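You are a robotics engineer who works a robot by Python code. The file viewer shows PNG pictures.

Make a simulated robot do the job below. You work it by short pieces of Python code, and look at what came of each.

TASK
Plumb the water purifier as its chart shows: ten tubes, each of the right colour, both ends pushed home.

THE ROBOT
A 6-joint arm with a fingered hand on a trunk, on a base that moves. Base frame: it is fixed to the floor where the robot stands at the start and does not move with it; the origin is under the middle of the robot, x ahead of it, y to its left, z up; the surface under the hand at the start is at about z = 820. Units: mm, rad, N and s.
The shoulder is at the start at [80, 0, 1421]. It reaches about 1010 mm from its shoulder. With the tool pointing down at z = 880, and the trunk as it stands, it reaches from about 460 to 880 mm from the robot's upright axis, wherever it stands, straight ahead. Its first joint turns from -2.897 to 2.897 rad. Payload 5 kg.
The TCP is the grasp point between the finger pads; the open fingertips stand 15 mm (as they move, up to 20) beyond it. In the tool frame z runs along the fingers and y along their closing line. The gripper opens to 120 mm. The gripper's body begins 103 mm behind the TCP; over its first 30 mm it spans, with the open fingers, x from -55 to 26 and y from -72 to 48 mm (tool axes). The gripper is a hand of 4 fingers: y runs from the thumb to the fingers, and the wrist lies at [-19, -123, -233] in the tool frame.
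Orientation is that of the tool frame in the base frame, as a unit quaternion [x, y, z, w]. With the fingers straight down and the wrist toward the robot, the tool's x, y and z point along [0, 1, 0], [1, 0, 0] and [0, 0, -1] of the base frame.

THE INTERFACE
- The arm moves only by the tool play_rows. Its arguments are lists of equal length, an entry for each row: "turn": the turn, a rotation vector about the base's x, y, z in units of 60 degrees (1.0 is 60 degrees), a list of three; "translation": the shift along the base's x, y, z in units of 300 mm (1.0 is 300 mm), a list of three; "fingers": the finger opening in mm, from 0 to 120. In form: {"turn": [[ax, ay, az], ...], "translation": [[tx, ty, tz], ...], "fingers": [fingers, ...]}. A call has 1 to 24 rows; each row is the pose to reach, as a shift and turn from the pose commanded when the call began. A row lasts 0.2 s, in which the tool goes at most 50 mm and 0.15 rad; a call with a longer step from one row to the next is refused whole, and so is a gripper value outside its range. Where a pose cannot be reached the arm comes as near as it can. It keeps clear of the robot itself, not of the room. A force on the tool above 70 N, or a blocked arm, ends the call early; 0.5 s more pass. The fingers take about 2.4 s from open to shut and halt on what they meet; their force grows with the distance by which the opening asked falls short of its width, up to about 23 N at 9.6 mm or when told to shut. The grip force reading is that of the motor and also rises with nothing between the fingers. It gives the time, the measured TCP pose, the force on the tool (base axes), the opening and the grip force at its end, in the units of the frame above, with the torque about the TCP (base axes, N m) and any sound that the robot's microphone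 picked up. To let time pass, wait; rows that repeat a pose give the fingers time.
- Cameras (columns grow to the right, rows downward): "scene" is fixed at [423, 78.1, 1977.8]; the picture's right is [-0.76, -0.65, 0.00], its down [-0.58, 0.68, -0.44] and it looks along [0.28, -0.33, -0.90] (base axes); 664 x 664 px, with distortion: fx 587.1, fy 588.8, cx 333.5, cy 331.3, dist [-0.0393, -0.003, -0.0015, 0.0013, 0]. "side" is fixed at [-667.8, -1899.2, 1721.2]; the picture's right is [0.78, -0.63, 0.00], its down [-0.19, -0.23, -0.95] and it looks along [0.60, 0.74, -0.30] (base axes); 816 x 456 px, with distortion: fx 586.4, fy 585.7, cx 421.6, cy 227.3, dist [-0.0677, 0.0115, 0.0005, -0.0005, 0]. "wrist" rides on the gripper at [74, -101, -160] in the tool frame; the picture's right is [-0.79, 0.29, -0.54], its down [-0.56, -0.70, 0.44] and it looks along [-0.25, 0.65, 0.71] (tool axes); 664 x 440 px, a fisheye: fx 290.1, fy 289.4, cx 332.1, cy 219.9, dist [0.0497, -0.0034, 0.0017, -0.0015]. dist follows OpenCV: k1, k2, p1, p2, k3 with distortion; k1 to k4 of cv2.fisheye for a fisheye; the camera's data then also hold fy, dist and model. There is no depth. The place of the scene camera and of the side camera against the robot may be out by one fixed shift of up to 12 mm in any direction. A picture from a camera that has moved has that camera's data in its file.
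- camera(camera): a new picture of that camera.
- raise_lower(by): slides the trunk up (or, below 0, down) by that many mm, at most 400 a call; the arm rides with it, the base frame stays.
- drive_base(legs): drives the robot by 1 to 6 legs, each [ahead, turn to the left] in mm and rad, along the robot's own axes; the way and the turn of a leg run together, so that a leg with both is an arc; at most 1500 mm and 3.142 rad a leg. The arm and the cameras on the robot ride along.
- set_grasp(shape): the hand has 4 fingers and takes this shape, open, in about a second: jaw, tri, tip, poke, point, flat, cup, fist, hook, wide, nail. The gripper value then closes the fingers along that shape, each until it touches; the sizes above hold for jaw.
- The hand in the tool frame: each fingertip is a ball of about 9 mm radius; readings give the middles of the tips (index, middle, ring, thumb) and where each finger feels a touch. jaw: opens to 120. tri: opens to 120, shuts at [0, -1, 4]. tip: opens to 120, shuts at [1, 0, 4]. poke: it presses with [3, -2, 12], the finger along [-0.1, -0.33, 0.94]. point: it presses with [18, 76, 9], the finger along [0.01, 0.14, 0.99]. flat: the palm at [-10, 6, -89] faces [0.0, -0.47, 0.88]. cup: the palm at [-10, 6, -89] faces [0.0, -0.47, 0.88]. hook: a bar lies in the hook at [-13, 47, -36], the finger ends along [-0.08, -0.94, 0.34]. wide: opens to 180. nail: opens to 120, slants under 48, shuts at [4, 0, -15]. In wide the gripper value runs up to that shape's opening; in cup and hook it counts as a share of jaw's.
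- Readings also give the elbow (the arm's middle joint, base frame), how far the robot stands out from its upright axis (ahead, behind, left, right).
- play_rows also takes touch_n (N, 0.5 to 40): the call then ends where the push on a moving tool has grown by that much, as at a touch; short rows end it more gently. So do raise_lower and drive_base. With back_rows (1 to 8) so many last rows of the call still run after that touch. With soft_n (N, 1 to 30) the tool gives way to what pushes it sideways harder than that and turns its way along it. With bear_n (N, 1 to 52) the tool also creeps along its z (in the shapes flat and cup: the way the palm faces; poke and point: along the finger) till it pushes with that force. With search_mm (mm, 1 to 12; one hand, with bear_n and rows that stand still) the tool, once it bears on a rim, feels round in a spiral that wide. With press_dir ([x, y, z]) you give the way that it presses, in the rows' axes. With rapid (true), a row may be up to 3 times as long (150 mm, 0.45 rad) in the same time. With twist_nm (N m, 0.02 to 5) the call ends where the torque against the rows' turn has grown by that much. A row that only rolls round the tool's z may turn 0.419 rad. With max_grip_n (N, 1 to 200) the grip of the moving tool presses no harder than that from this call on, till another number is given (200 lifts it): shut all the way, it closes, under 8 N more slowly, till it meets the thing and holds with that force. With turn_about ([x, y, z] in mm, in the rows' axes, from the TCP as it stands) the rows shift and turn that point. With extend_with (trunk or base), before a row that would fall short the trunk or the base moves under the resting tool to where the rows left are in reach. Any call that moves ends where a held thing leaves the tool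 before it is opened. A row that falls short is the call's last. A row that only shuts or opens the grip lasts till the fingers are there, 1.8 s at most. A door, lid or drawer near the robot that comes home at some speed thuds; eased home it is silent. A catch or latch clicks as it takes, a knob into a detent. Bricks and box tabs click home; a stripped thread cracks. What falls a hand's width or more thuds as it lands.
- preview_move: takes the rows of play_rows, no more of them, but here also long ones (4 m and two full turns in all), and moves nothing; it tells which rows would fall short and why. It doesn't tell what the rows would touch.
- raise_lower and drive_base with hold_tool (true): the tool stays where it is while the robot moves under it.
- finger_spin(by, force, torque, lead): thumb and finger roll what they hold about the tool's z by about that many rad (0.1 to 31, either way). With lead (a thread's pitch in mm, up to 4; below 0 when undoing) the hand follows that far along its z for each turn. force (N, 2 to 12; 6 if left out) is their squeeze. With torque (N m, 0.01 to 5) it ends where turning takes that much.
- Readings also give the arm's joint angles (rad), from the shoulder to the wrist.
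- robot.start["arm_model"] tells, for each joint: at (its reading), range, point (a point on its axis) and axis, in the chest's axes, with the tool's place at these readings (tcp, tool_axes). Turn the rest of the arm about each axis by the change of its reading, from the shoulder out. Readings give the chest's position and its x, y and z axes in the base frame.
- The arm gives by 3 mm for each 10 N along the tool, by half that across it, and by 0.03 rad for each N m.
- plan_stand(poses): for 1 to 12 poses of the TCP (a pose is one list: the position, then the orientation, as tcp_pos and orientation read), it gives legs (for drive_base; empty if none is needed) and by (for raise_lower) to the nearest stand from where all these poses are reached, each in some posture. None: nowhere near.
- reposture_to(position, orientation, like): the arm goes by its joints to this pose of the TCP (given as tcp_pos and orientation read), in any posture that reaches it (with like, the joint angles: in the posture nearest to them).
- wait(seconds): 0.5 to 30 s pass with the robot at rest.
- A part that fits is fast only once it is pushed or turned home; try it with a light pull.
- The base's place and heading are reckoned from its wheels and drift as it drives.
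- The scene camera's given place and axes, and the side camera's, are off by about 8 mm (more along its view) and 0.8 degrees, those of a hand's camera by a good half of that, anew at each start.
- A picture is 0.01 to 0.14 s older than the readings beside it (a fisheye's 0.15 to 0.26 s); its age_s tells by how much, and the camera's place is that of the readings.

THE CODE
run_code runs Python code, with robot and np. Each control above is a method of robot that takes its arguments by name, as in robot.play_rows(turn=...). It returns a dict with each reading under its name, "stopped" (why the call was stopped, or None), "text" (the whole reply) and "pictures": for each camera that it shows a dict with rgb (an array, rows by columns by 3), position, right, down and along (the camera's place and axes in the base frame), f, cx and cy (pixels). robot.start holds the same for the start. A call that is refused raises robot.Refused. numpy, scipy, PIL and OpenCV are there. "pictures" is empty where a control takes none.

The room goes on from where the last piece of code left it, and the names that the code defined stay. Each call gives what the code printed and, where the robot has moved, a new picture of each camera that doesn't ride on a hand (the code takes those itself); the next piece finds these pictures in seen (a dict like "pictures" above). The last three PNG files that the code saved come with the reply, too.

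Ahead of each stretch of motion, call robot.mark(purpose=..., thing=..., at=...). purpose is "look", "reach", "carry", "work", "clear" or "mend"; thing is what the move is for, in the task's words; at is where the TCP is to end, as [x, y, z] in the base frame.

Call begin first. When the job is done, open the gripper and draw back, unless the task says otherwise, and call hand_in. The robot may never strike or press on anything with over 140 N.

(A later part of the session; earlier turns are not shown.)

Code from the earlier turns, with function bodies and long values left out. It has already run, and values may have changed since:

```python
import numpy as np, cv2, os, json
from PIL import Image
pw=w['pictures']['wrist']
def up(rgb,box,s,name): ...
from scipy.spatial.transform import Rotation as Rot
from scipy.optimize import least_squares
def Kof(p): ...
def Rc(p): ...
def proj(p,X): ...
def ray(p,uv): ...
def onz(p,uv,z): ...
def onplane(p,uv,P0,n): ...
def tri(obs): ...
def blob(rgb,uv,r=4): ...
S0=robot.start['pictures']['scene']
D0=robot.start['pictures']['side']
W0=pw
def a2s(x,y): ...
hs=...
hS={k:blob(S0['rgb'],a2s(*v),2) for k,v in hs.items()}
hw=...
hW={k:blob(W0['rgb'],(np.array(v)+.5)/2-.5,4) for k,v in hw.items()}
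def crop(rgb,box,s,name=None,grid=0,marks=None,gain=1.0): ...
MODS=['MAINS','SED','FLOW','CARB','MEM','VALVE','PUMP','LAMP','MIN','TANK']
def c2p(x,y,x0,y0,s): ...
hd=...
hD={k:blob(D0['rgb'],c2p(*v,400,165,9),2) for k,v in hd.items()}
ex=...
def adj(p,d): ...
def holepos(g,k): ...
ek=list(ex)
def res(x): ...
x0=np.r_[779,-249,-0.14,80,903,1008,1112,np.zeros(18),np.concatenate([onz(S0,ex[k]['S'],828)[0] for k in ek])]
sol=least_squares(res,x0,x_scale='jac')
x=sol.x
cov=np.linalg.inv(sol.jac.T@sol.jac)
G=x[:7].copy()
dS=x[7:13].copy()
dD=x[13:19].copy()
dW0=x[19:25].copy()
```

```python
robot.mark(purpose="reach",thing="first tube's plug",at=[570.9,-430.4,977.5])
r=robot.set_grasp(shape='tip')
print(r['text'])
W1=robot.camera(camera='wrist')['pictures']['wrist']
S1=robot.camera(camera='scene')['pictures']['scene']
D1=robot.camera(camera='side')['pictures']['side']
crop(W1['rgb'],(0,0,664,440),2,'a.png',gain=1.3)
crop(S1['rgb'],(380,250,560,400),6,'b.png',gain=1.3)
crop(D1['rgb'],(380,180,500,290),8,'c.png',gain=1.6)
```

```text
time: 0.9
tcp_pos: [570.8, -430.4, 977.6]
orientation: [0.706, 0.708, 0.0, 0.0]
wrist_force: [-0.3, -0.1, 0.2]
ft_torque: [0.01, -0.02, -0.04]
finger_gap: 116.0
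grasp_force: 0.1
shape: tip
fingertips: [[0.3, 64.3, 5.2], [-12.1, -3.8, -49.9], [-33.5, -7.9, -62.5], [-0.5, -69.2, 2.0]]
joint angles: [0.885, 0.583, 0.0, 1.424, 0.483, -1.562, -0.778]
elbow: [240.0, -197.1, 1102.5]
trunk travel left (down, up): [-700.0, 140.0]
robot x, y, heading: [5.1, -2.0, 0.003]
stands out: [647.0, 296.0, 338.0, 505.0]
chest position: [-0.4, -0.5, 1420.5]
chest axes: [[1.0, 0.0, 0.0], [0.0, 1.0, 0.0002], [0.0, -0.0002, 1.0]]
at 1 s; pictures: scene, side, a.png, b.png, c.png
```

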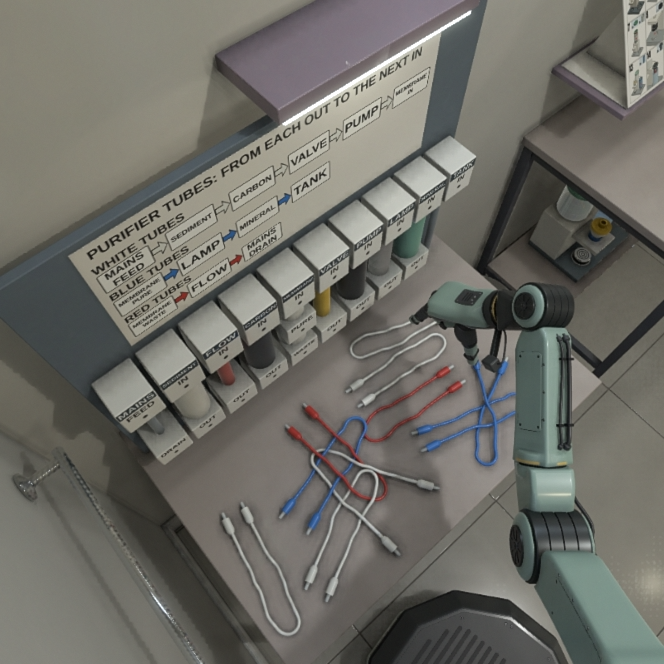

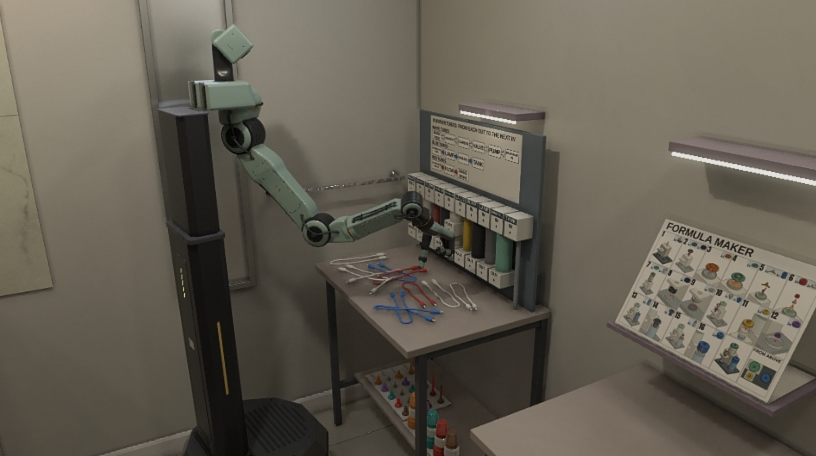

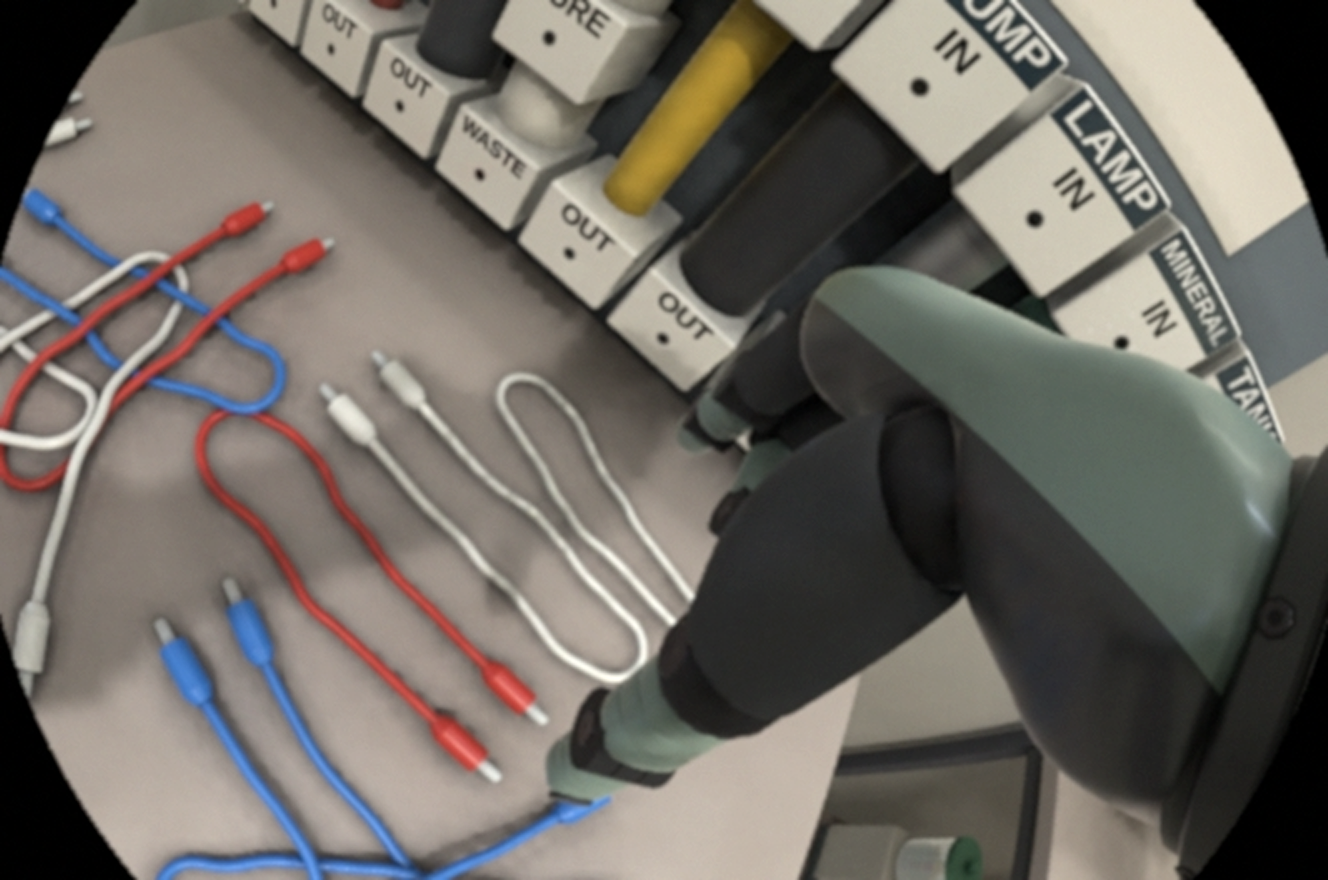

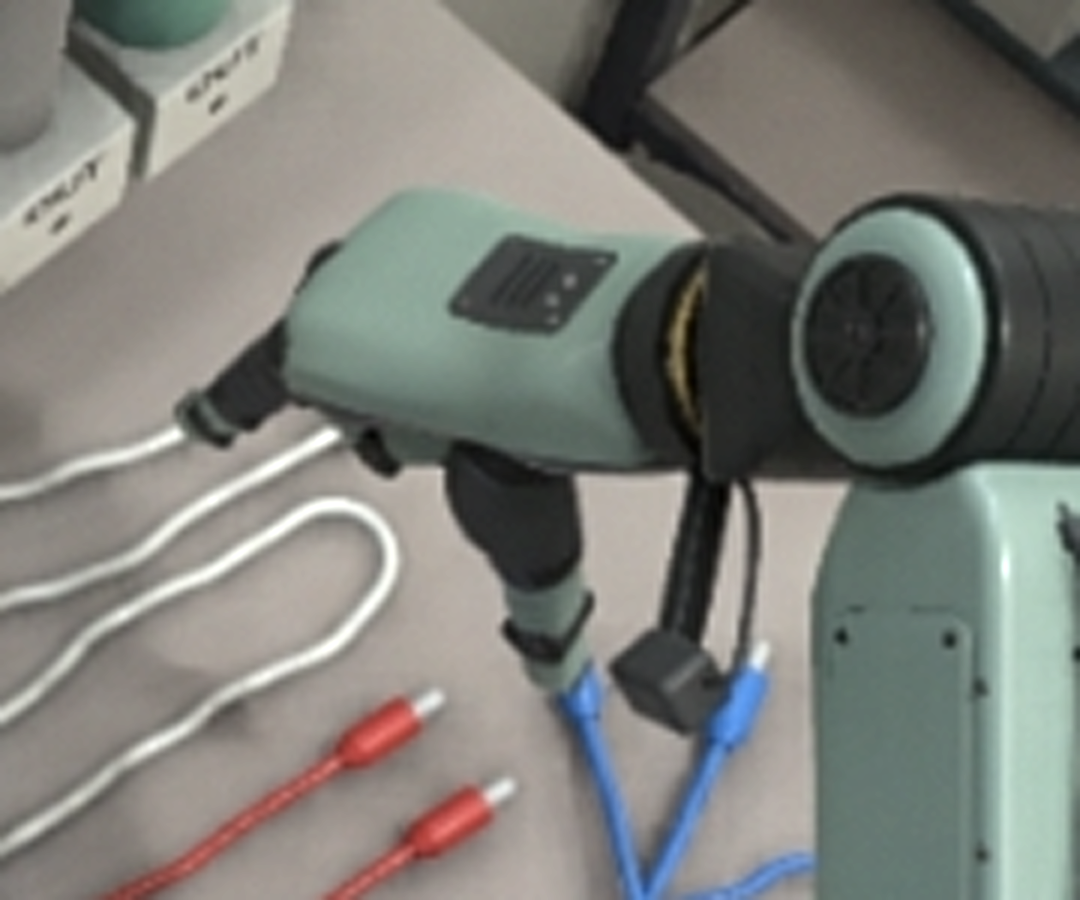

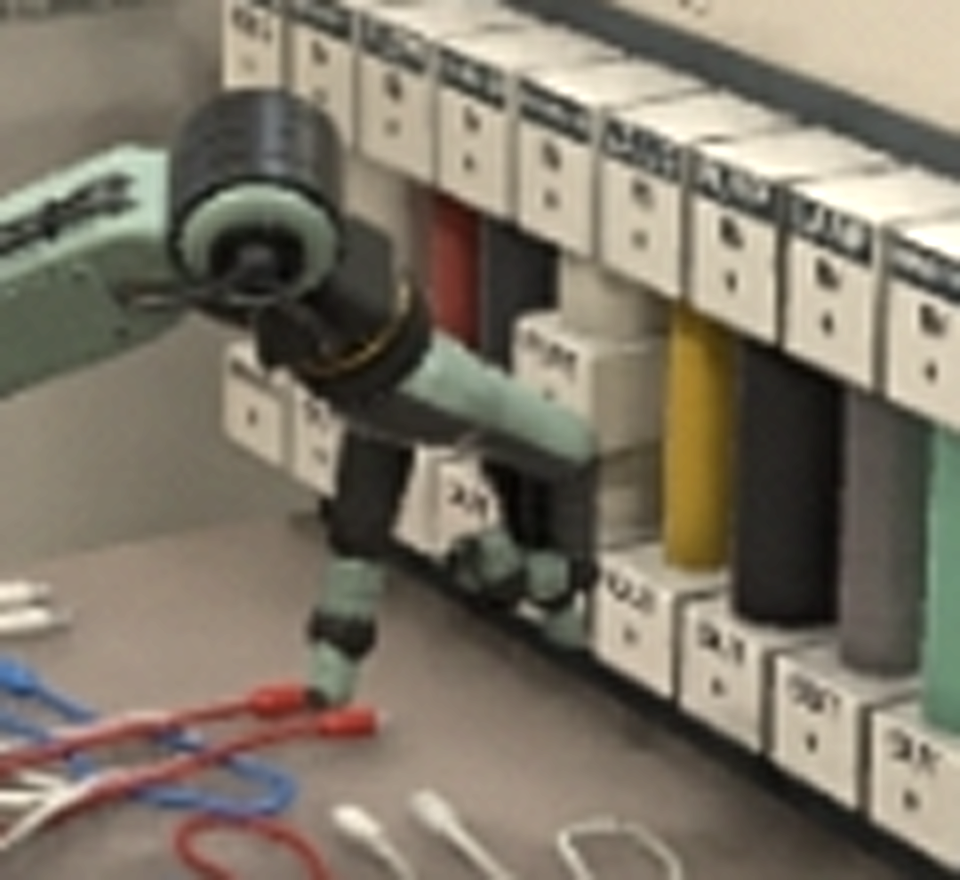

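```python
AM=robot.start['arm_model']; JI=[0,1,3,4,5,6]
q_at=np.array(AM['at'])[JI]; QR=np.array(AM['range'])[JI]; JP=np.array(AM['point'])[JI]; JA=np.array(AM['axis'])[JI]; JA/=np.linalg.norm(JA,axis=1)[:,None]
R_at=np.array(AM['tool_axes']).T; u_,_,v_=np.linalg.svd(R_at); R_at=u_@v_; p_at=np.array(AM['tcp'])
def rodr(a,t):
    K=np.array([[0,-a[2],a[1]],[a[2],0,-a[0]],[-a[1],a[0],0]]); return np.eye(3)+np.sin(t)*K+(1-np.cos(t))*K@K
def fk(q,chest,full=False):
    R=np.eye(3); p=np.array(chest,float); P=[];A=[]
    for i in range(6):
        P.append(R@JP[i]+p); A.append(R@JA[i])
        Ri=rodr(JA[i],q[i]-q_at[i]); p=p+R@(JP[i]-Ri@JP[i]); R=R@Ri
    if full: return R@p_at+p,R@R_at,np.array(P),np.array(A)
    return R@p_at+p,R@R_at
def ik(p,R,q0,chest,it=40):
    q=np.array(q0,float)
    for i in range(it):
        pp,RR,P,A=fk(q,chest,True)
        e=np.r_[(p-pp)/300,Rot.from_matrix(R@RR.T).as_rotvec()]
        if np.abs(e).max()<2e-4: return q,True
        J=np.r_[np.cross(A,pp-P).T/300,A.T]
        dq=J.T@np.linalg.solve(J@J.T+1e-4*np.eye(6),e); dq*=min(1,0.4/np.abs(dq).max()); q=q+dq
    return q,False
def margin(q): return np.minimum(q-QR[:,0],QR[:,1]-q)
def setframe(G):
    global TT,NN,OO
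    TT=np.array([np.sin(G[2]),-np.cos(G[2]),0]); NN=np.array([np.cos(G[2]),np.sin(G[2]),0]); OO=np.array([G[0],G[1],0])
setframe(G); ZZ=np.array([0,0,1.])
def B2P(X): X=np.array(X,float); return np.stack([(X-OO)@TT,-(X-OO)@NN,X[...,2]],-1)   # u right, v out from face, z
def P2B(U): U=np.array(U,float); return OO+U[...,0:1]*TT-U[...,1:2]*NN+U[...,2:3]*ZZ
def hdir(psi): return np.cos(psi)*NN-np.sin(psi)*TT   # psi=0 into panel, +90deg = left
def toolR(d,a,roll=0.):
    d=np.array(d,float)/np.linalg.norm(d); y=np.cross(d,ZZ); y/=np.linalg.norm(y); upv=np.cross(y,d)
    R=np.c_[np.cos(a)*d+np.sin(a)*upv,y,np.sin(a)*d-np.cos(a)*upv]
    return rodr(d,roll)@R
ZT=828.
def topview(p,z=835.5,s=1.4,box=(-450,-60,500,480),name=None,gain=1.2,marks=None,step=50):
    u0,v0,u1,v1=box
    uu,vv=np.meshgrid(u0+np.arange(int((u1-u0)*s))/s,v0+np.arange(int((v1-v0)*s))/s)
    px=proj(p,P2B(np.stack([uu,vv,np.full_like(uu,z)],-1)).reshape(-1,3)).reshape(*uu.shape,2).astype(np.float32)
    im=cv2.remap(p['rgb'],px[...,0],px[...,1],cv2.INTER_CUBIC)
    im=np.clip(im*gain,0,255).astype(np.uint8)
    for u in range(int(np.ceil(u0/step))*step,int(u1),step):
        for v in range(int(np.ceil(v0/step))*step,int(v1),step): cv2.circle(im,(int((u-u0)*s),int((v-v0)*s)),1,(255,255,0),-1)
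        cv2.putText(im,str(u),(int((u-u0)*s)-12,12),0,0.4,(255,255,0),1)
    for v in range(int(np.ceil(v0/step))*step,int(v1),step): cv2.putText(im,str(v),(0,int((v-v0)*s)+4),0,0.4,(255,255,0),1)
    if marks is not None:
        for m in marks: cv2.drawMarker(im,(int(round((m[0]-u0)*s)),int(round((m[1]-v0)*s))),(0,255,0),cv2.MARKER_CROSS,9,1)
    if name: Image.fromarray(im).save(name)
    return im
topview(adj(S1,dS),name='a.png')
topview(adj(W1,dW0),name='b.png',box=(-150,-20,400,420),s=2.4)
print(B2P([0,0,0]),B2P([80,0,1421]),B2P([570,-430,977]))
CH=np.array([-0.4,-0.5,1420.5])
a=np.radians(37)
for k in ['TANK_T','MIN_B','MEM_B','MEM_T','MAINS_B','MAINS_T']:
    q,ok=ik(holepos(G,k)-15*NN,toolR(NN,a),[0.3,0.6,1.4,-0.5,-1.3,-1],CH); print(k,q,ok,margin(q).min(), fk(q,CH,True)[2][2])
```

```text
[-133.78  794.92    0.  ] [-146.42  715.92 1421.  ] [200.75 164.13 977.  ]
TANK_T [ 0.8   0.92  1.01 -0.22 -1.08  1.17] True 0.9292800538614163 [ 322.6  -249.87 1206.44]
MIN_B [ 0.7   0.73  0.81 -0.41 -0.73  1.44] True 0.7715499860868223 [ 308.03 -193.56 1141.9 ]
MEM_B [ 0.2   0.43  1.32 -0.68 -1.18  1.83] True 0.8276291162208558 [ 280.23  -41.22 1066.65]
MEM_T [ 0.2   0.59  1.67 -0.62 -1.58  1.52] True 0.42256118284700017 [ 333.11  -52.   1103.97]
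MAINS_B [-0.32  0.64  0.97 -0.87 -1.44  2.31] True 0.5630115303241476 [ 339.37   85.88 1116.83]
MAINS_T [-0.32  0.74  1.37 -0.88 -1.77  1.93] True 0.23262336291283892 [ 367.97   95.35 1146.97]
at 1 s; pictures: a.png, b.png
```

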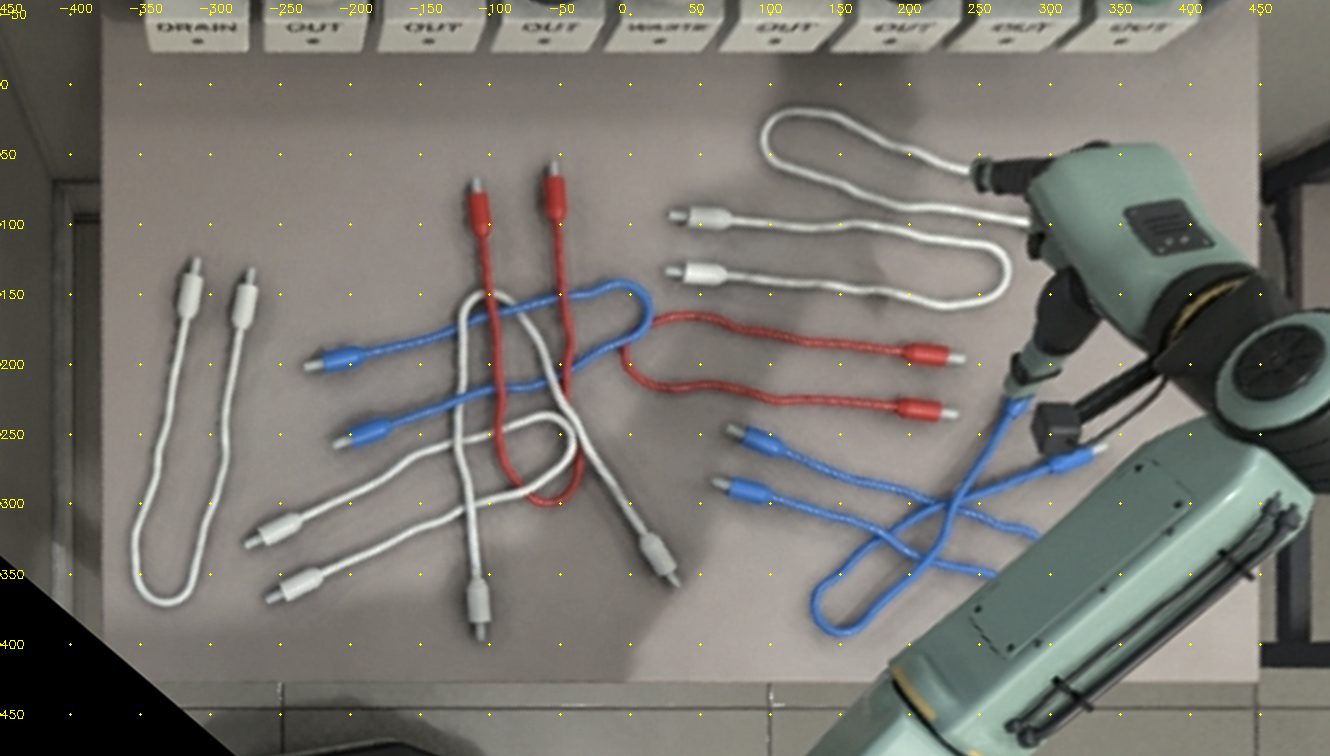

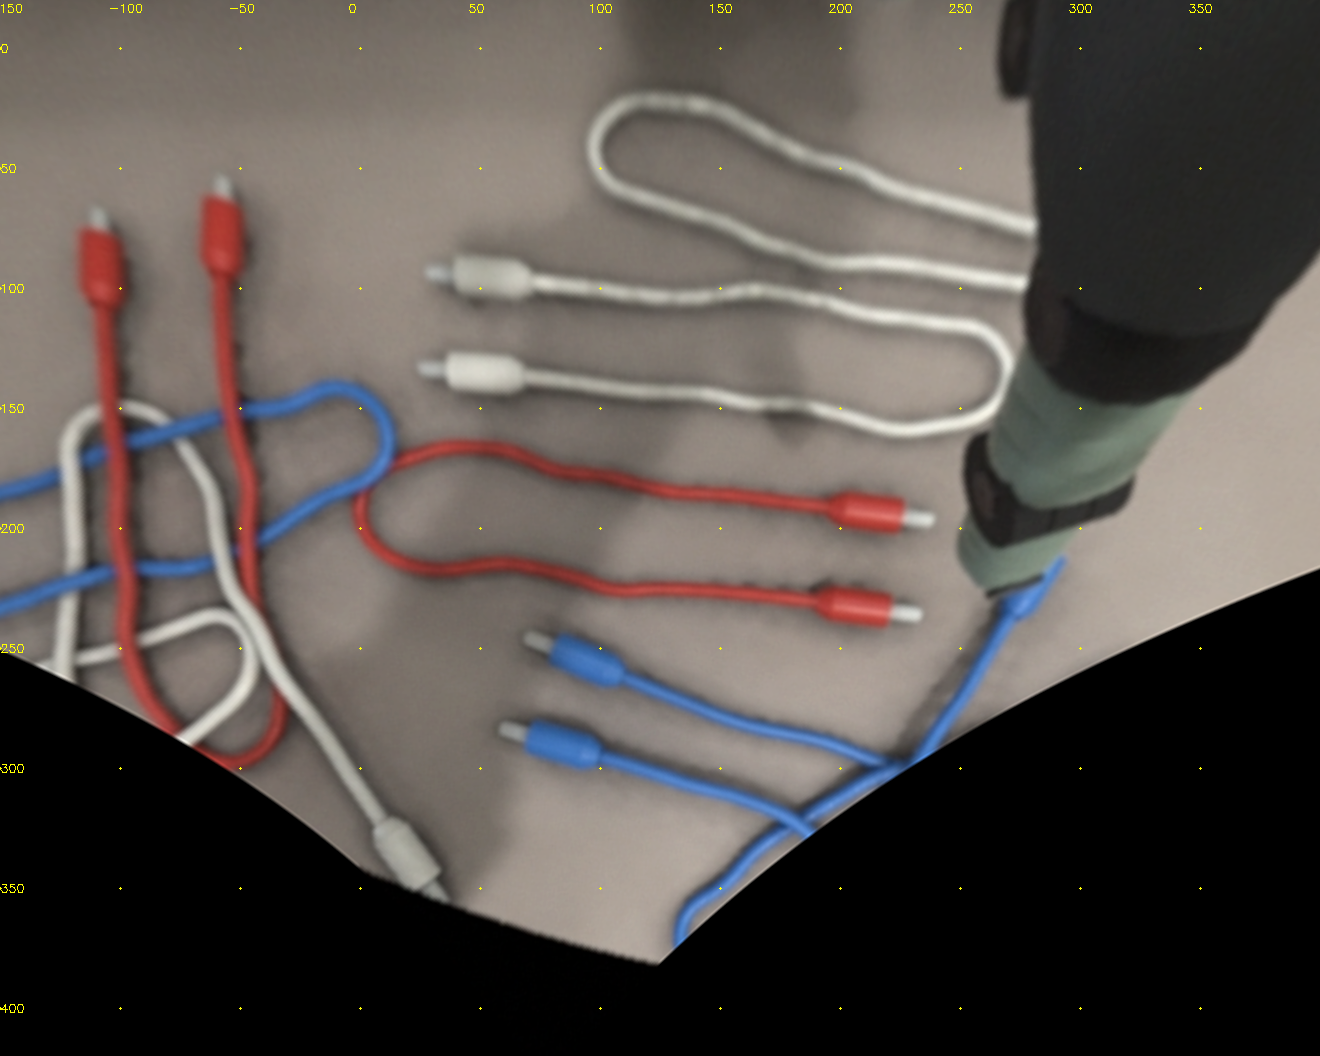

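```python
crop(S1['rgb'],(0,380,260,664),4,'a.png',grid=20,gain=1.4)
crop(D1['rgb'],(130,0,560,456),3,'b.png',grid=20,gain=1.6)
Sa=adj(S1,dS); Da=adj(D1,dD)
print('W1', B2P(onz(Da,[c2p(1187,527,320,240,8),c2p(1237,524,320,240,8),c2p(1212,556,320,240,8),c2p(1254,553,320,240,8)],835.5)))
for n,s_,d_ in [('shelf FL top',a2s(657,240),c2p(797,72,300,90,5)),('TANK top FR',a2s(1248,382),c2p(1057,490,400,165,9)),('TANK top BR',a2s(1171,319),c2p(1200,462,400,165,9)),('chart BR',a2s(1085,350),c2p(1073,352,400,165,9)),('bar mount',np.array([24,487]),c2p(466,417,300,90,5))]:
    X,e=tri([(Sa,s_),(Da,d_)]); print(n,B2P(X),e)
```

```text
W1 [[298.78  99.93 835.5 ]
 [306.94  79.07 835.5 ]
 [328.16 106.5  835.5 ]
 [334.58  88.96 835.5 ]]
shelf FL top [  16.68  -26.7  1498.45] [array([-0.1, -0.3]), array([-0.1,  0.1])]
TANK top FR [ 415.33   -1.57 1168.8 ] [array([-0.1, -0.4]), array([-0.2,  0.1])]
TANK top BR [ 415.93  -67.05 1169.91] [array([-0.1, -0.5]), array([-0.2,  0.2])]
chart BR [ 338.77  -68.35 1193.09] [array([-0., -0.]), array([-0.,  0.])]
bar mount [-495.77   -9.75 1140.86] [array([0.2, 0.6]), array([ 0.2, -0.1])]
at 1 s; pictures: a.png, b.png
```

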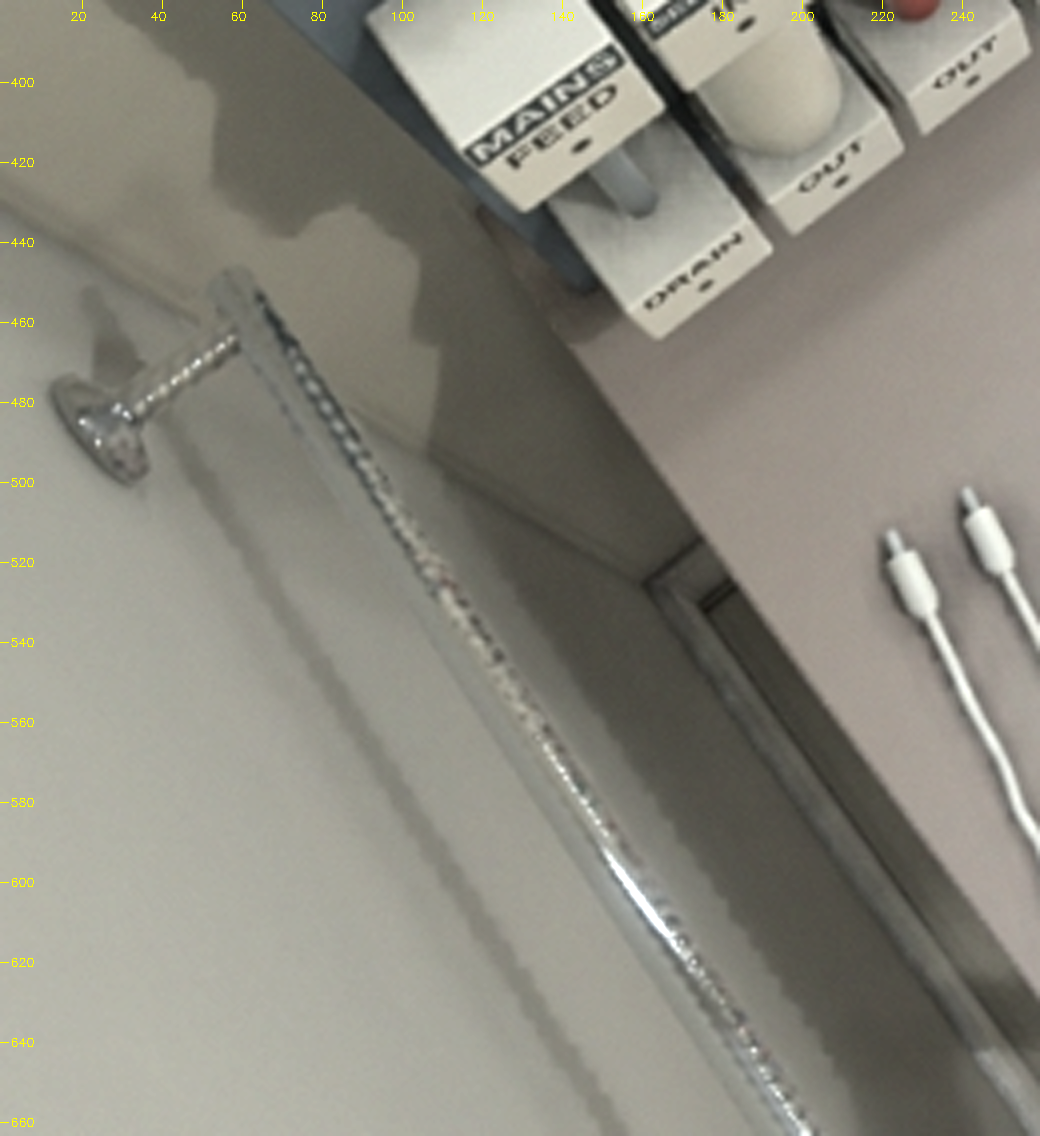

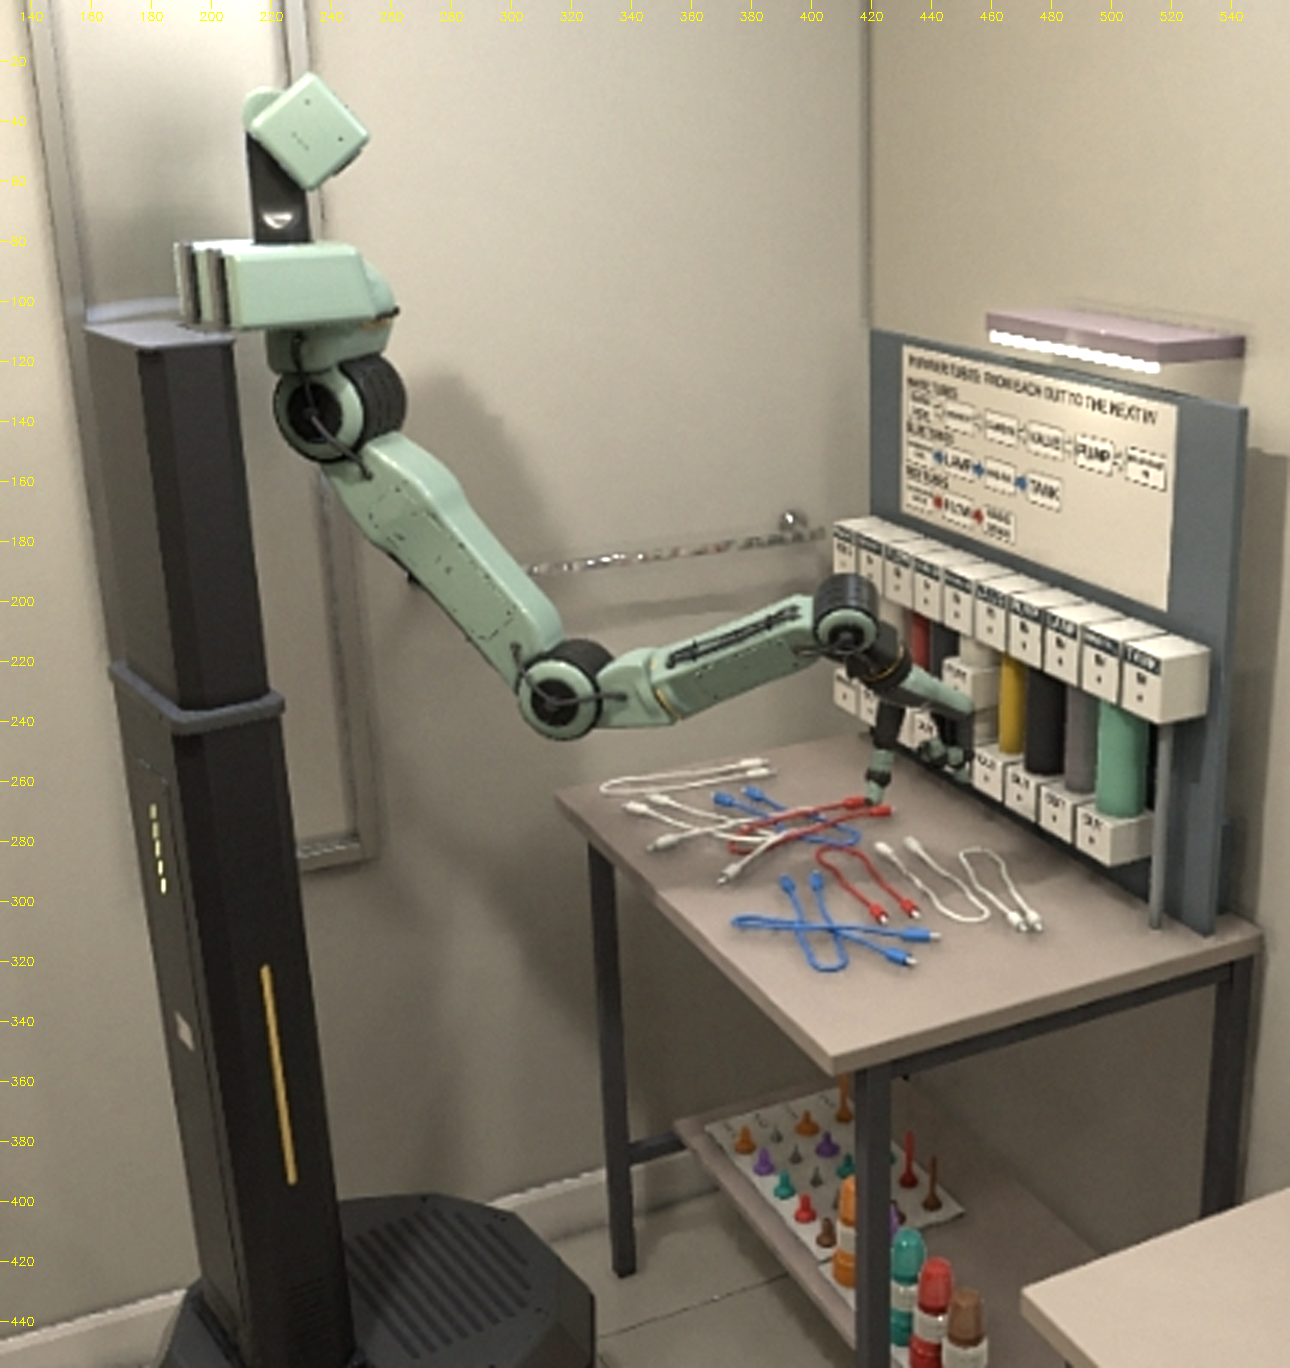

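```python
print('bar',B2P(onz(Sa,[[62,455],[130,555],[200,660]],1141)))
HS=np.array([ # hand spheres, tool frame x,y,z,r
 [74,-101,-160,26],[45,-90,-175,14],[-19,-123,-233,58],[-19,-95,-195,42],[-19,-68,-160,40],
 [0,-40,-130,28],[-35,-40,-130,26],[3,-10,-110,25],[-35,-10,-110,25],[5,25,-92,22],[-15,25,-92,22],[-38,22,-92,22],
 [3,-52,-95,22],[2,-48,-60,16],[1,-30,-25,12],[4,42,-55,13],[2,32,-25,11],
 [-14,40,-50,12],[-13,15,-42,11],[-12,-4,-50,9],[-36,36,-55,12],[-35,12,-52,11],[-33.5,-8,-62.5,9]],float)
def sbox(U,lo,hi):
    d=np.maximum(np.array(lo)-U,U-np.array(hi)); return np.linalg.norm(np.maximum(d,0),axis=-1)+np.minimum(d.max(-1),0)
def envd(X):
    U=B2P(X)
    return np.stack([sbox(U,[-378,-130,0],[448,427,ZT]),sbox(U,[-345,-130,800],[418,0,1170]),sbox(U,[-380,-300,800],[440,-66,1500]),sbox(U,[10,-300,1465],[410,-22,1502]),
        U[...,0]+500,np.hypot(U[...,0]+432,U[...,2]-1141)-13],-1)
EN=['table','front','back','shelf','wall','bar']
def spheres(q,chest):
    p,R,P,A=fk(q,chest,True); sh=P[1]; el=P[2]; wr=P[4]
    L=[np.r_[sh+(el-sh)*t,56] for t in (0.4,0.6,0.8,1)]+[np.r_[el+(wr-el)*t,48] for t in (.15,.3,.45,.6,.75,.9)]
    return np.r_[np.array(L),np.c_[p+HS[:,:3]@R.T,HS[:,3]]]
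def clear(q,chest):
    S=spheres(q,chest); D=envd(S[:,:3])-S[:,3:]
    i,j=np.unravel_index(D.argmin(),D.shape); return D[i,j],(int(i)-10,EN[j])
def toolAB(d,a,opt,roll=0.):
    R=toolR(d,a)
    if opt=='B': R=R@np.diag([-1,-1,1.])
    return rodr(np.array(d)/np.linalg.norm(d),roll)@R
def allik(p,R,chest):
    out=[]
    for s in ([.5,.5,1.4,0,-1.2,0],[.5,.5,1.4,1.5,-1.2,0],[.5,.5,1.4,-1.5,-1.2,0],[0,.5,1.4,0,-1.2,2.5],[0,.5,1.4,0,-1.2,-2.5]):
        q,ok=ik(p,R,s,chest)
        if ok:
            q=(q+np.pi)%(2*np.pi)-np.pi
            if q[4]>0: q=q+[0,0,0,np.pi,-2*q[4],np.pi]; q=(q+np.pi)%(2*np.pi)-np.pi
            if q[2]>0 and abs(q[0])<1.7: return q
    return None
PL={'W1a':(300,100,-102),'W1b':(308,80,-108),'W2a':(55,95,87),'W2b':(52,135,87),'R1a':(212,193,-96),'R1b':(207,233,-96),'B1a':(94,255,65),'B1b':(84,290,73),'B2a':(277,230,-28),'B2b':(316,268,-68),
'R2a':(-57,77,0),'R2b':(-108,91,3),'B3a':(-207,196,103),'B3b':(-187,248,110),'W4a':(-250,318,115),'W4b':(-235,357,114),'W3a':(20,336,-148),'W3b':(-108,370,180),'W5a':(-275,157,-7),'W5b':(-314,150,-8)}
for k,(u,v,ps) in PL.items():
    s=k+' '
    for opt,a in (('A',38),('B',45)):
        q=allik(P2B([u,v,840]),toolAB(hdir(np.radians(ps)),np.radians(a),opt),CH)
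        s+= f' {opt}: none'+' '*60 if q is None else f' {opt}: {q} m{margin(q).min():.2f} c{clear(q,CH)[0]:.0f} {clear(q,CH)[1]}'
    print(s)
for k in ['TANK_T','MIN_B','PUMP_B','MEM_B','MEM_T','SED_B','SED_T','MAINS_B','MAINS_T']:
  for opt,a in (('A',38),('B',45)):
    s=k+' '
    for roll in (0,30):
        q=allik(holepos(G,k)-15*NN,toolAB(NN,np.radians(a),opt,np.radians(roll)*(1 if opt=='A' else -1)),CH)
        s+= f' {opt}: none'+' '*60 if q is None else f' {opt}{roll}: {q} m{margin(q).min():.2f} c{clear(q,CH)[0]:.0f} {clear(q,CH)[1]}'
    print(s)
```

```text
bar [[-430.23  -16.21 1141.  ]
 [-427.63  164.93 1141.  ]
 [-428.09  328.65 1141.  ]]
W1a  A: none                                                             B: [ 0.64  0.61  0.81 -0.71 -0.63 -0.13] m0.78 c17 (14, 'table')
W1b  A: none                                                             B: [ 0.61  0.8   0.44 -0.98 -0.61  0.24] m0.41 c13 (9, 'front')
W2a  A: [ 0.78  0.66  0.69  0.92 -1.19 -0.63] m0.65 c20 (14, 'table') B: none                                                            
W2b  A: [ 0.82  0.52  0.94  0.89 -1.29 -0.57] m0.72 c20 (14, 'table') B: none                                                            
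R1a  A: none                                                             B: [ 0.6   0.2   1.45 -0.49 -0.79 -0.42] m1.11 c17 (14, 'table')
R1b  A: none                                                             B: [ 0.63  0.1   1.58 -0.45 -0.8  -0.47] m0.99 c17 (14, 'table')
B1a  A: [ 1.02  0.14  1.51  0.82 -1.28 -0.29] m0.73 c20 (14, 'table') B: none                                                            
B1b  A: [ 1.08  0.13  1.52  0.86 -1.42 -0.43] m0.58 c20 (14, 'table') B: none                                                            
B2a  A: [ 0.69  0.22  1.4  -0.72 -1.06  1.93] m0.94 c20 (14, 'table') B: [ 1.16  0.44  1.09  0.96 -1.35 -2.49] m0.51 c17 (14, 'table')
B2b  A: [ 0.65  0.52  0.94 -0.89 -1.51  2.58] m0.43 c20 (14, 'table') B: [ 1.08  0.2   1.45  0.61 -0.86 -1.8 ] m1.11 c17 (14, 'table')
R2a  A: [ 0.09  0.26  1.35 -0.78 -1.13  2.04] m0.87 c20 (14, 'table') B: [ 0.57  0.4   1.17  0.94 -1.28 -2.41] m0.59 c17 (14, 'table')
R2b  A: [-0.01  0.22  1.41 -0.79 -1.18  2.06] m0.83 c20 (14, 'table') B: [ 0.5   0.33  1.27  0.93 -1.29 -2.37] m0.64 c17 (14, 'table')
B3a  A: [ 0.43  0.18  1.46  0.84 -1.32 -0.35] m0.69 c20 (14, 'table') B: none                                                            
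B3b  A: [ 0.51  0.13  1.52  0.87 -1.48 -0.48] m0.53 c20 (14, 'table') B: none                                                            
W4a  A: [ 0.41 -0.04  1.72  0.87 -1.49 -0.45] m0.52 c20 (14, 'table') B: [ 0.13  0.53  0.95  0.42 -2.37  2.63] m-0.37 c17 (14, 'table')
W4b  A: [ 0.49 -0.13  1.81  0.88 -1.53 -0.48] m0.47 c20 (14, 'table') B: [ 0.16  0.4   1.16  0.45 -2.46  2.66] m-0.45 c17 (14, 'table')
W3a  A: [ 0.47  0.69  0.64  0.02 -2.22 -2.21] m-0.21 c20 (14, 'table') B: [ 0.12  0.16  1.51 -0.98 -1.82  0.6 ] m0.19 c17 (14, 'table')
W3b  A: [ 0.47  0.39  1.15  0.58 -2.26 -1.44] m-0.25 c20 (14, 'table') B: [-0.01  0.32  1.29 -0.74 -2.31  1.15] m-0.31 c17 (14, 'table')
W5a  A: [-0.42  0.3   1.3  -0.89 -1.59  2.48] m0.41 c20 (14, 'table') B: [ 0.09  0.04  1.66  0.65 -0.94 -1.84] m0.91 c17 (14, 'table')
W5b  A: [-0.47  0.39  1.16 -0.89 -1.62  2.56] m0.38 c-16 (2, 'wall') B: [-0.01  0.06  1.63  0.56 -0.87 -1.72] m0.94 c17 (14, 'table')
TANK_T  A0: [ 0.8   0.91  1.02 -0.22 -1.07  1.17] m0.94 c18 (14, 'front') A30: [ 0.91  1.29  0.33  0.21 -1.1   1.15] m0.29 c18 (14, 'front')
TANK_T  B: none                                                             B: none                                                            
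MIN_B  A0: [ 0.7   0.72  0.82 -0.41 -0.71  1.45] m0.78 c18 (14, 'front') A: none                                                            
MIN_B  B: none                                                             B: none                                                            
PUMP_B  A0: [ 0.47  0.5   1.2  -0.53 -0.97  1.62] m1.04 c18 (14, 'front') A30: [ 0.63  0.62  1.11  0.04 -1.16  1.47] m0.84 c18 (14, 'front')
PUMP_B  B: none                                                             B30: [ 0.68  0.7   0.97  0.54 -1.28 -2.6 ] m0.41 c16 (21, 'front')
MEM_B  A0: [ 0.2   0.42  1.33 -0.68 -1.16  1.84] m0.84 c18 (14, 'front') A30: [ 0.39  0.47  1.36 -0.09 -1.28  1.72] m0.73 c18 (14, 'front')
MEM_B  B0: [ 0.61  0.63  1.    0.94 -1.36 -2.38] m0.62 c16 (21, 'front') B30: [ 0.45  0.52  1.3   0.42 -1.3  -2.31] m0.69 c16 (21, 'front')
MEM_T  A0: [ 0.2   0.58  1.68 -0.62 -1.57  1.53] m0.44 c18 (14, 'front') A30: [ 0.39  0.66  1.65 -0.09 -1.76  1.68] m0.25 c18 (14, 'front')
MEM_T  B0: [ 0.61  0.74  1.39  0.91 -1.66 -1.98] m0.34 c17 (21, 'front') B30: [ 0.45  0.71  1.59  0.41 -1.74 -2.13] m0.27 c16 (21, 'front')
SED_B  A0: [-0.21  0.53  1.15 -0.85 -1.4   2.19] m0.61 c18 (14, 'front') A30: [-0.03  0.46  1.38 -0.31 -1.37  2.13] m0.64 c18 (14, 'front')
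SED_B  B0: [ 0.23  0.45  1.31  0.78 -1.15 -2.02] m0.86 c16 (21, 'front') B30: [ 0.04  0.47  1.39  0.18 -1.22 -1.91] m0.79 c16 (21, 'front')
SED_T  A0: [-0.21  0.66  1.52 -0.84 -1.73  1.82] m0.27 c18 (14, 'front') A30: [-0.03  0.65  1.67 -0.31 -1.83  1.98] m0.18 c18 (14, 'front')
SED_T  B0: [ 0.23  0.61  1.65  0.7  -1.53 -1.67] m0.48 c17 (21, 'front') B30: [ 0.04  0.67  1.67  0.17 -1.69 -1.82] m0.32 c16 (21, 'front')
MAINS_B  A0: [-0.32  0.63  0.98 -0.88 -1.43  2.33] m0.57 c-18 (2, 'bar') A30: [-0.16  0.51  1.3  -0.37 -1.38  2.26] m0.63 c18 (14, 'front')
MAINS_B  B0: [ 0.09  0.45  1.31  0.7  -1.06 -1.9 ] m0.95 c16 (21, 'front') B30: [-0.1   0.5   1.33  0.1  -1.18 -1.77] m0.83 c16 (21, 'front')
MAINS_T  A0: [-0.32  0.73  1.38 -0.89 -1.76  1.94] m0.24 c13 (2, 'wall') A30: [-0.16  0.69  1.59 -0.37 -1.82  2.09] m0.18 c18 (14, 'front')
MAINS_T  B0: [ 0.09  0.61  1.65  0.6  -1.46 -1.59] m0.55 c17 (21, 'front') B30: [-0.1   0.69  1.61  0.09 -1.65 -1.73] m0.36 c16 (21, 'front')
at 1 s; pictures: none, as the robot has not moved
```

```python
import time, pickle
from scipy.interpolate import PchipInterpolator, BSpline
rad=np.radians; deg=np.degrees
ST={'r':r}; LOG=[]
def Rof(r): return Rot.from_quat(r['orientation']).as_matrix()
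def qof(r): return np.array(r['joint angles'])[JI]
def par2R(ph,a,ro):
    d=hdir(rad(ph)); return toolR(d,rad(a),rad(ro))
def R2par(R):
    # R = Rz(ph) * Rx(roll) * Ry(-a) * R0   in frame (NN,-TT,Z)
    F=np.c_[NN,-TT,ZZ]; R0=np.diag([1.,-1,-1]); M=F.T@R@R0.T
    e=Rot.from_matrix(M).as_euler('ZXY',degrees=True); ph=e[0]
    if ph<-110: ph+=360
    return np.array([ph,-e[2],e[1]])
def cur():
    r=ST['r']; return np.r_[B2P(r['tcp_pos']),R2par(Rof(r))]
def pose(w): return P2B(w[:3]),par2R(*w[3:6])
def par(p,R): return np.r_[B2P(p),R2par(R)]
def mkpath(wps,vmm=36,vrad=0.13,ease=2,start=None,smooth=True):
    W=np.array([cur() if start is None else start]+[np.array(w,float) for w in wps])
    if len(W)==2 or not smooth:
        t=np.linspace(0,len(W)-1,200*len(W)); D=np.array([np.interp(t,np.arange(len(W)),W[:,j]) for j in range(6)]).T
    else:
        k=min(2,len(W)-1); kn=np.r_[np.zeros(k),np.linspace(0,1,len(W)-k+1),np.ones(k)]
        D=BSpline(kn,W,k)(np.linspace(0,1,400))
    Rs=Rot.from_matrix([par2R(*d[3:]) for d in D])
    dp=np.linalg.norm(np.diff(D[:,:3],axis=0),axis=1); da=(Rs[1:]*Rs[:-1].inv()).magnitude()
    s=np.r_[0,np.cumsum(np.maximum(dp/vmm,da/vrad)+1e-9)]
    n=max(1,int(np.ceil(s[-1]+ease*0.999)))
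    v=np.minimum(1,np.minimum((np.arange(n)+1)/(ease+1),(n-np.arange(n))/(ease+1.)))
    while v.sum()<s[-1]:
        n+=1; v=np.minimum(1,np.minimum((np.arange(n)+1)/(ease+1),(n-np.arange(n))/(ease+1.)))
    si=np.cumsum(v)/v.sum()*s[-1]
    return np.array([np.interp(si,s,D[:,j]) for j in range(6)]).T
def check(path,q0=None,chest=None,verbose=True):
    q=qof(ST['r']) if q0 is None else q0; ch=np.array(ST['r']['chest position']) if chest is None else chest
    worst=(1e9,); mm=(1e9,); okall=True; dq=0
    for i,w in enumerate(path):
        q1,ok=ik(*pose(w),q,ch); okall&=ok; dq=max(dq,np.abs(q1-q).max()); q=q1
        c=clear(q,ch); m=margin(q)
        if c[0]<worst[0]: worst=(round(c[0],1),c[1],i)
        if m.min()<mm[0]: mm=(round(m.min(),2),int(m.argmin()),i)
    if verbose: print(f'rows {len(path)} ik {okall} margin {mm} clear {worst} dq {dq:.2f} q_end {q}')
    return okall and mm[0]>0.03 and worst[0]>4 and dq<0.6, q
def rows(path,p0,R0):
    tr=[];tu=[]
    for w in path:
        p,R=pose(w); tr.append(((p-p0)/300).tolist()); tu.append((Rot.from_matrix(R@R0.T).as_rotvec()/(np.pi/3)).tolist())
    return tr,tu
def brief(r):
    F=np.array(r['wrist_force'])
    ex={k:v for k,v in r.items() if k not in ('stopped','text','time','tcp_pos','orientation','wrist_force','ft_torque','finger_gap','grasp_force','shape','fingertips','joint angles','elbow','trunk travel left (down, up)','robot x, y, heading','stands out','chest position','chest axes','pictures')}
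    print(f"t{r['time']} at {np.r_[B2P(r['tcp_pos']),R2par(Rof(r))]} F(u,v,z) {np.array([F@TT,-F@NN,F[2]])} gap {r['finger_gap']} grip {r['grasp_force']} stop {r['stopped']} {ex if ex else ''}")
def play(path,fingers,chk=True,quiet=False,**kw):
    path=np.array(path,float)
    if chk:
        ok,_=check(path,verbose=not quiet)
        if not ok: raise RuntimeError('path check failed')
    f=np.full(len(path),float(fingers)) if np.isscalar(fingers) else np.array(fingers,float)
    p0=np.array(ST['r']['tcp_pos']); R0=Rof(ST['r'])
    nc=int(np.ceil(len(path)/24))
    for idx in np.array_split(np.arange(len(path)),nc):
        tr,tu=rows(path[idx],p0,R0)
        r=robot.play_rows(turn=tu,translation=tr,fingers=f[idx].tolist(),**kw); ST['r']=r; ST['f']=f[idx][-1]
        LOG.append({k:v for k,v in r.items() if k!='pictures'})
        if r['stopped']: break
        p0,R0=pose(path[idx][-1])
    brief(r); return r
PICS=[]
def snap(cam='wrist'):
    p=robot.camera(camera=cam)['pictures'][cam]; p=dict(p); p['r']={k:v for k,v in ST['r'].items() if k!='pictures'}
    if cam=='wrist': PICS.append(p)
    return p
print(cur(), np.abs(par2R(*cur()[3:])-Rof(r)).max(), R2par(par2R(170,-45,20)))
hov=[55+22,95,835.5+50,87,38,0]
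pth=mkpath([[110,110,950,90,25,0],hov]); print(pth); check(pth)
tr,tu=rows(pth,np.array(r['tcp_pos']),Rof(r))
print(robot.preview_move(turn=tu,translation=tr,fingers=[28]*len(tr))['text'])
```

```text
[201.02 163.28 977.6   99.25  -0.     0.  ] 2.220446049250313e-16 [170. -45.  20.]
[[193.4  158.82 975.19  98.48   2.1    0.  ]
 [178.3  150.05 969.79  96.95   6.31   0.  ]
 [156.07 137.28 959.99  94.71  12.63   0.  ]
 [134.45 125.08 947.68  92.55  18.99   0.  ]
 [113.64 113.64 932.03  90.49  25.38   0.  ]
 [ 93.99 103.28 911.68  88.59  31.81   0.  ]
 [ 82.12  97.39 894.72  87.47  36.04   0.  ]
 [ 77.    95.   885.5   87.    38.     0.  ]]
rows 8 ik True margin (np.float64(0.45), 4, 0) clear (np.float64(41.7), (15, 'front'), 7) dq 0.12 q_end [ 0.81  0.67  0.82  0.89 -1.3  -0.54]
every row is in reach
fingertips at the last pose, as now bent (base frame): [[721.0, -329.0, 881.0], [645.0, -357.0, 917.0], [636.0, -380.0, 915.0], [589.0, -303.0, 884.0]]
at 1 s; pictures: scene, side
```

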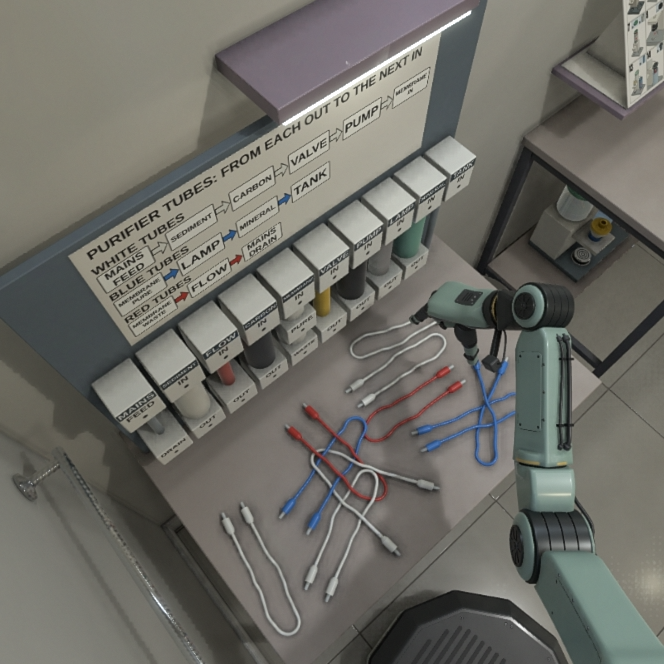

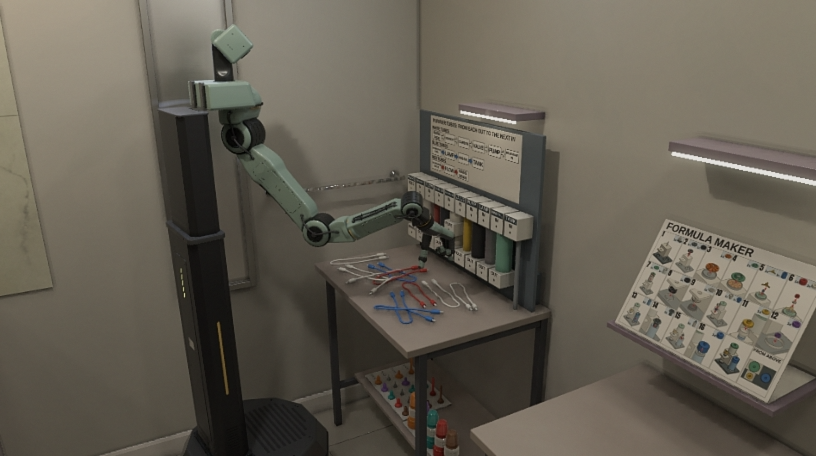

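```python
W0['r']={k:v for k,v in robot.start.items() if k!='pictures'}; PICS.append(W0)
robot.mark(purpose="reach",thing="white tube for PUMP OUT, first end",at=P2B([57,95,839]).tolist())
hov=[55+15,95,835.5+42,87,38,0]
r=play(mkpath([[110,110,950,90,25,0],hov],vmm=28),26)
print(r['text'])
time.sleep(0.4)
w=snap(); print({k:v for k,v in w.items() if k not in('rgb','r')})
crop(w['rgb'],(0,0,664,440),2,'a.png',gain=1.2)
```

```text
rows 9 ik True margin (np.float64(0.45), 4, 0) clear (np.float64(41.7), (15, 'front'), 8) dq 0.11 q_end [ 0.8   0.66  0.82  0.89 -1.28 -0.55]
t3.2 at [ 69.28  96.35 876.1   86.79  38.26   0.23] F(u,v,z) [-0.28 -0.46 -0.2 ] gap 25.4 grip 0.1 stop None {"joints allow a turn about the tool's z of": [1.92, -0.175]}
time: 3.2
tcp_pos: [657.7, -310.9, 876.1]
orientation: [0.736, 0.592, 0.254, -0.207]
wrist_force: [0.5, 0.2, -0.2]
ft_torque: [-0.01, -0.01, -0.02]
finger_gap: 25.4
grasp_force: 0.1
shape: tip
fingertips: [[1.8, 19.1, 4.5], [-10.9, -4.3, -56.3], [-33.1, -8.0, -65.5], [-0.1, -20.5, 2.5]]
joint angles: [0.805, 0.649, 0.0, 0.826, 0.888, -1.283, -0.541]
elbow: [270.9, -198.9, 1120.0]
joints allow a turn about the tool's z of: [1.92, -0.175]
trunk travel left (down, up): [-700.0, 140.0]
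robot x, y, heading: [5.1, -2.0, 0.003]
stands out: [707.0, 296.0, 338.0, 503.0]
chest position: [-0.3, -0.5, 1420.5]
chest axes: [[1.0, 0.0, 0.0], [0.0, 1.0, 0.0001], [0.0, -0.0001, 1.0]]
{'position': array([ 550.4, -329.8, 1049.4]), 'right': array([ 0.08, -0.99, -0.06]), 'down': array([-0.72, -0.01, -0.69]), 'along': array([ 0.69,  0.1 , -0.72]), 'f': 290.1, 'cx': 332.1, 'cy': 219.9, 'fy': 289.4, 'dist': array([ 0.05, -0.  ,  0.  , -0.  ]), 'model': 'fisheye', 'age_s': 0.173}
at 3 s; pictures: scene, side, a.png
```

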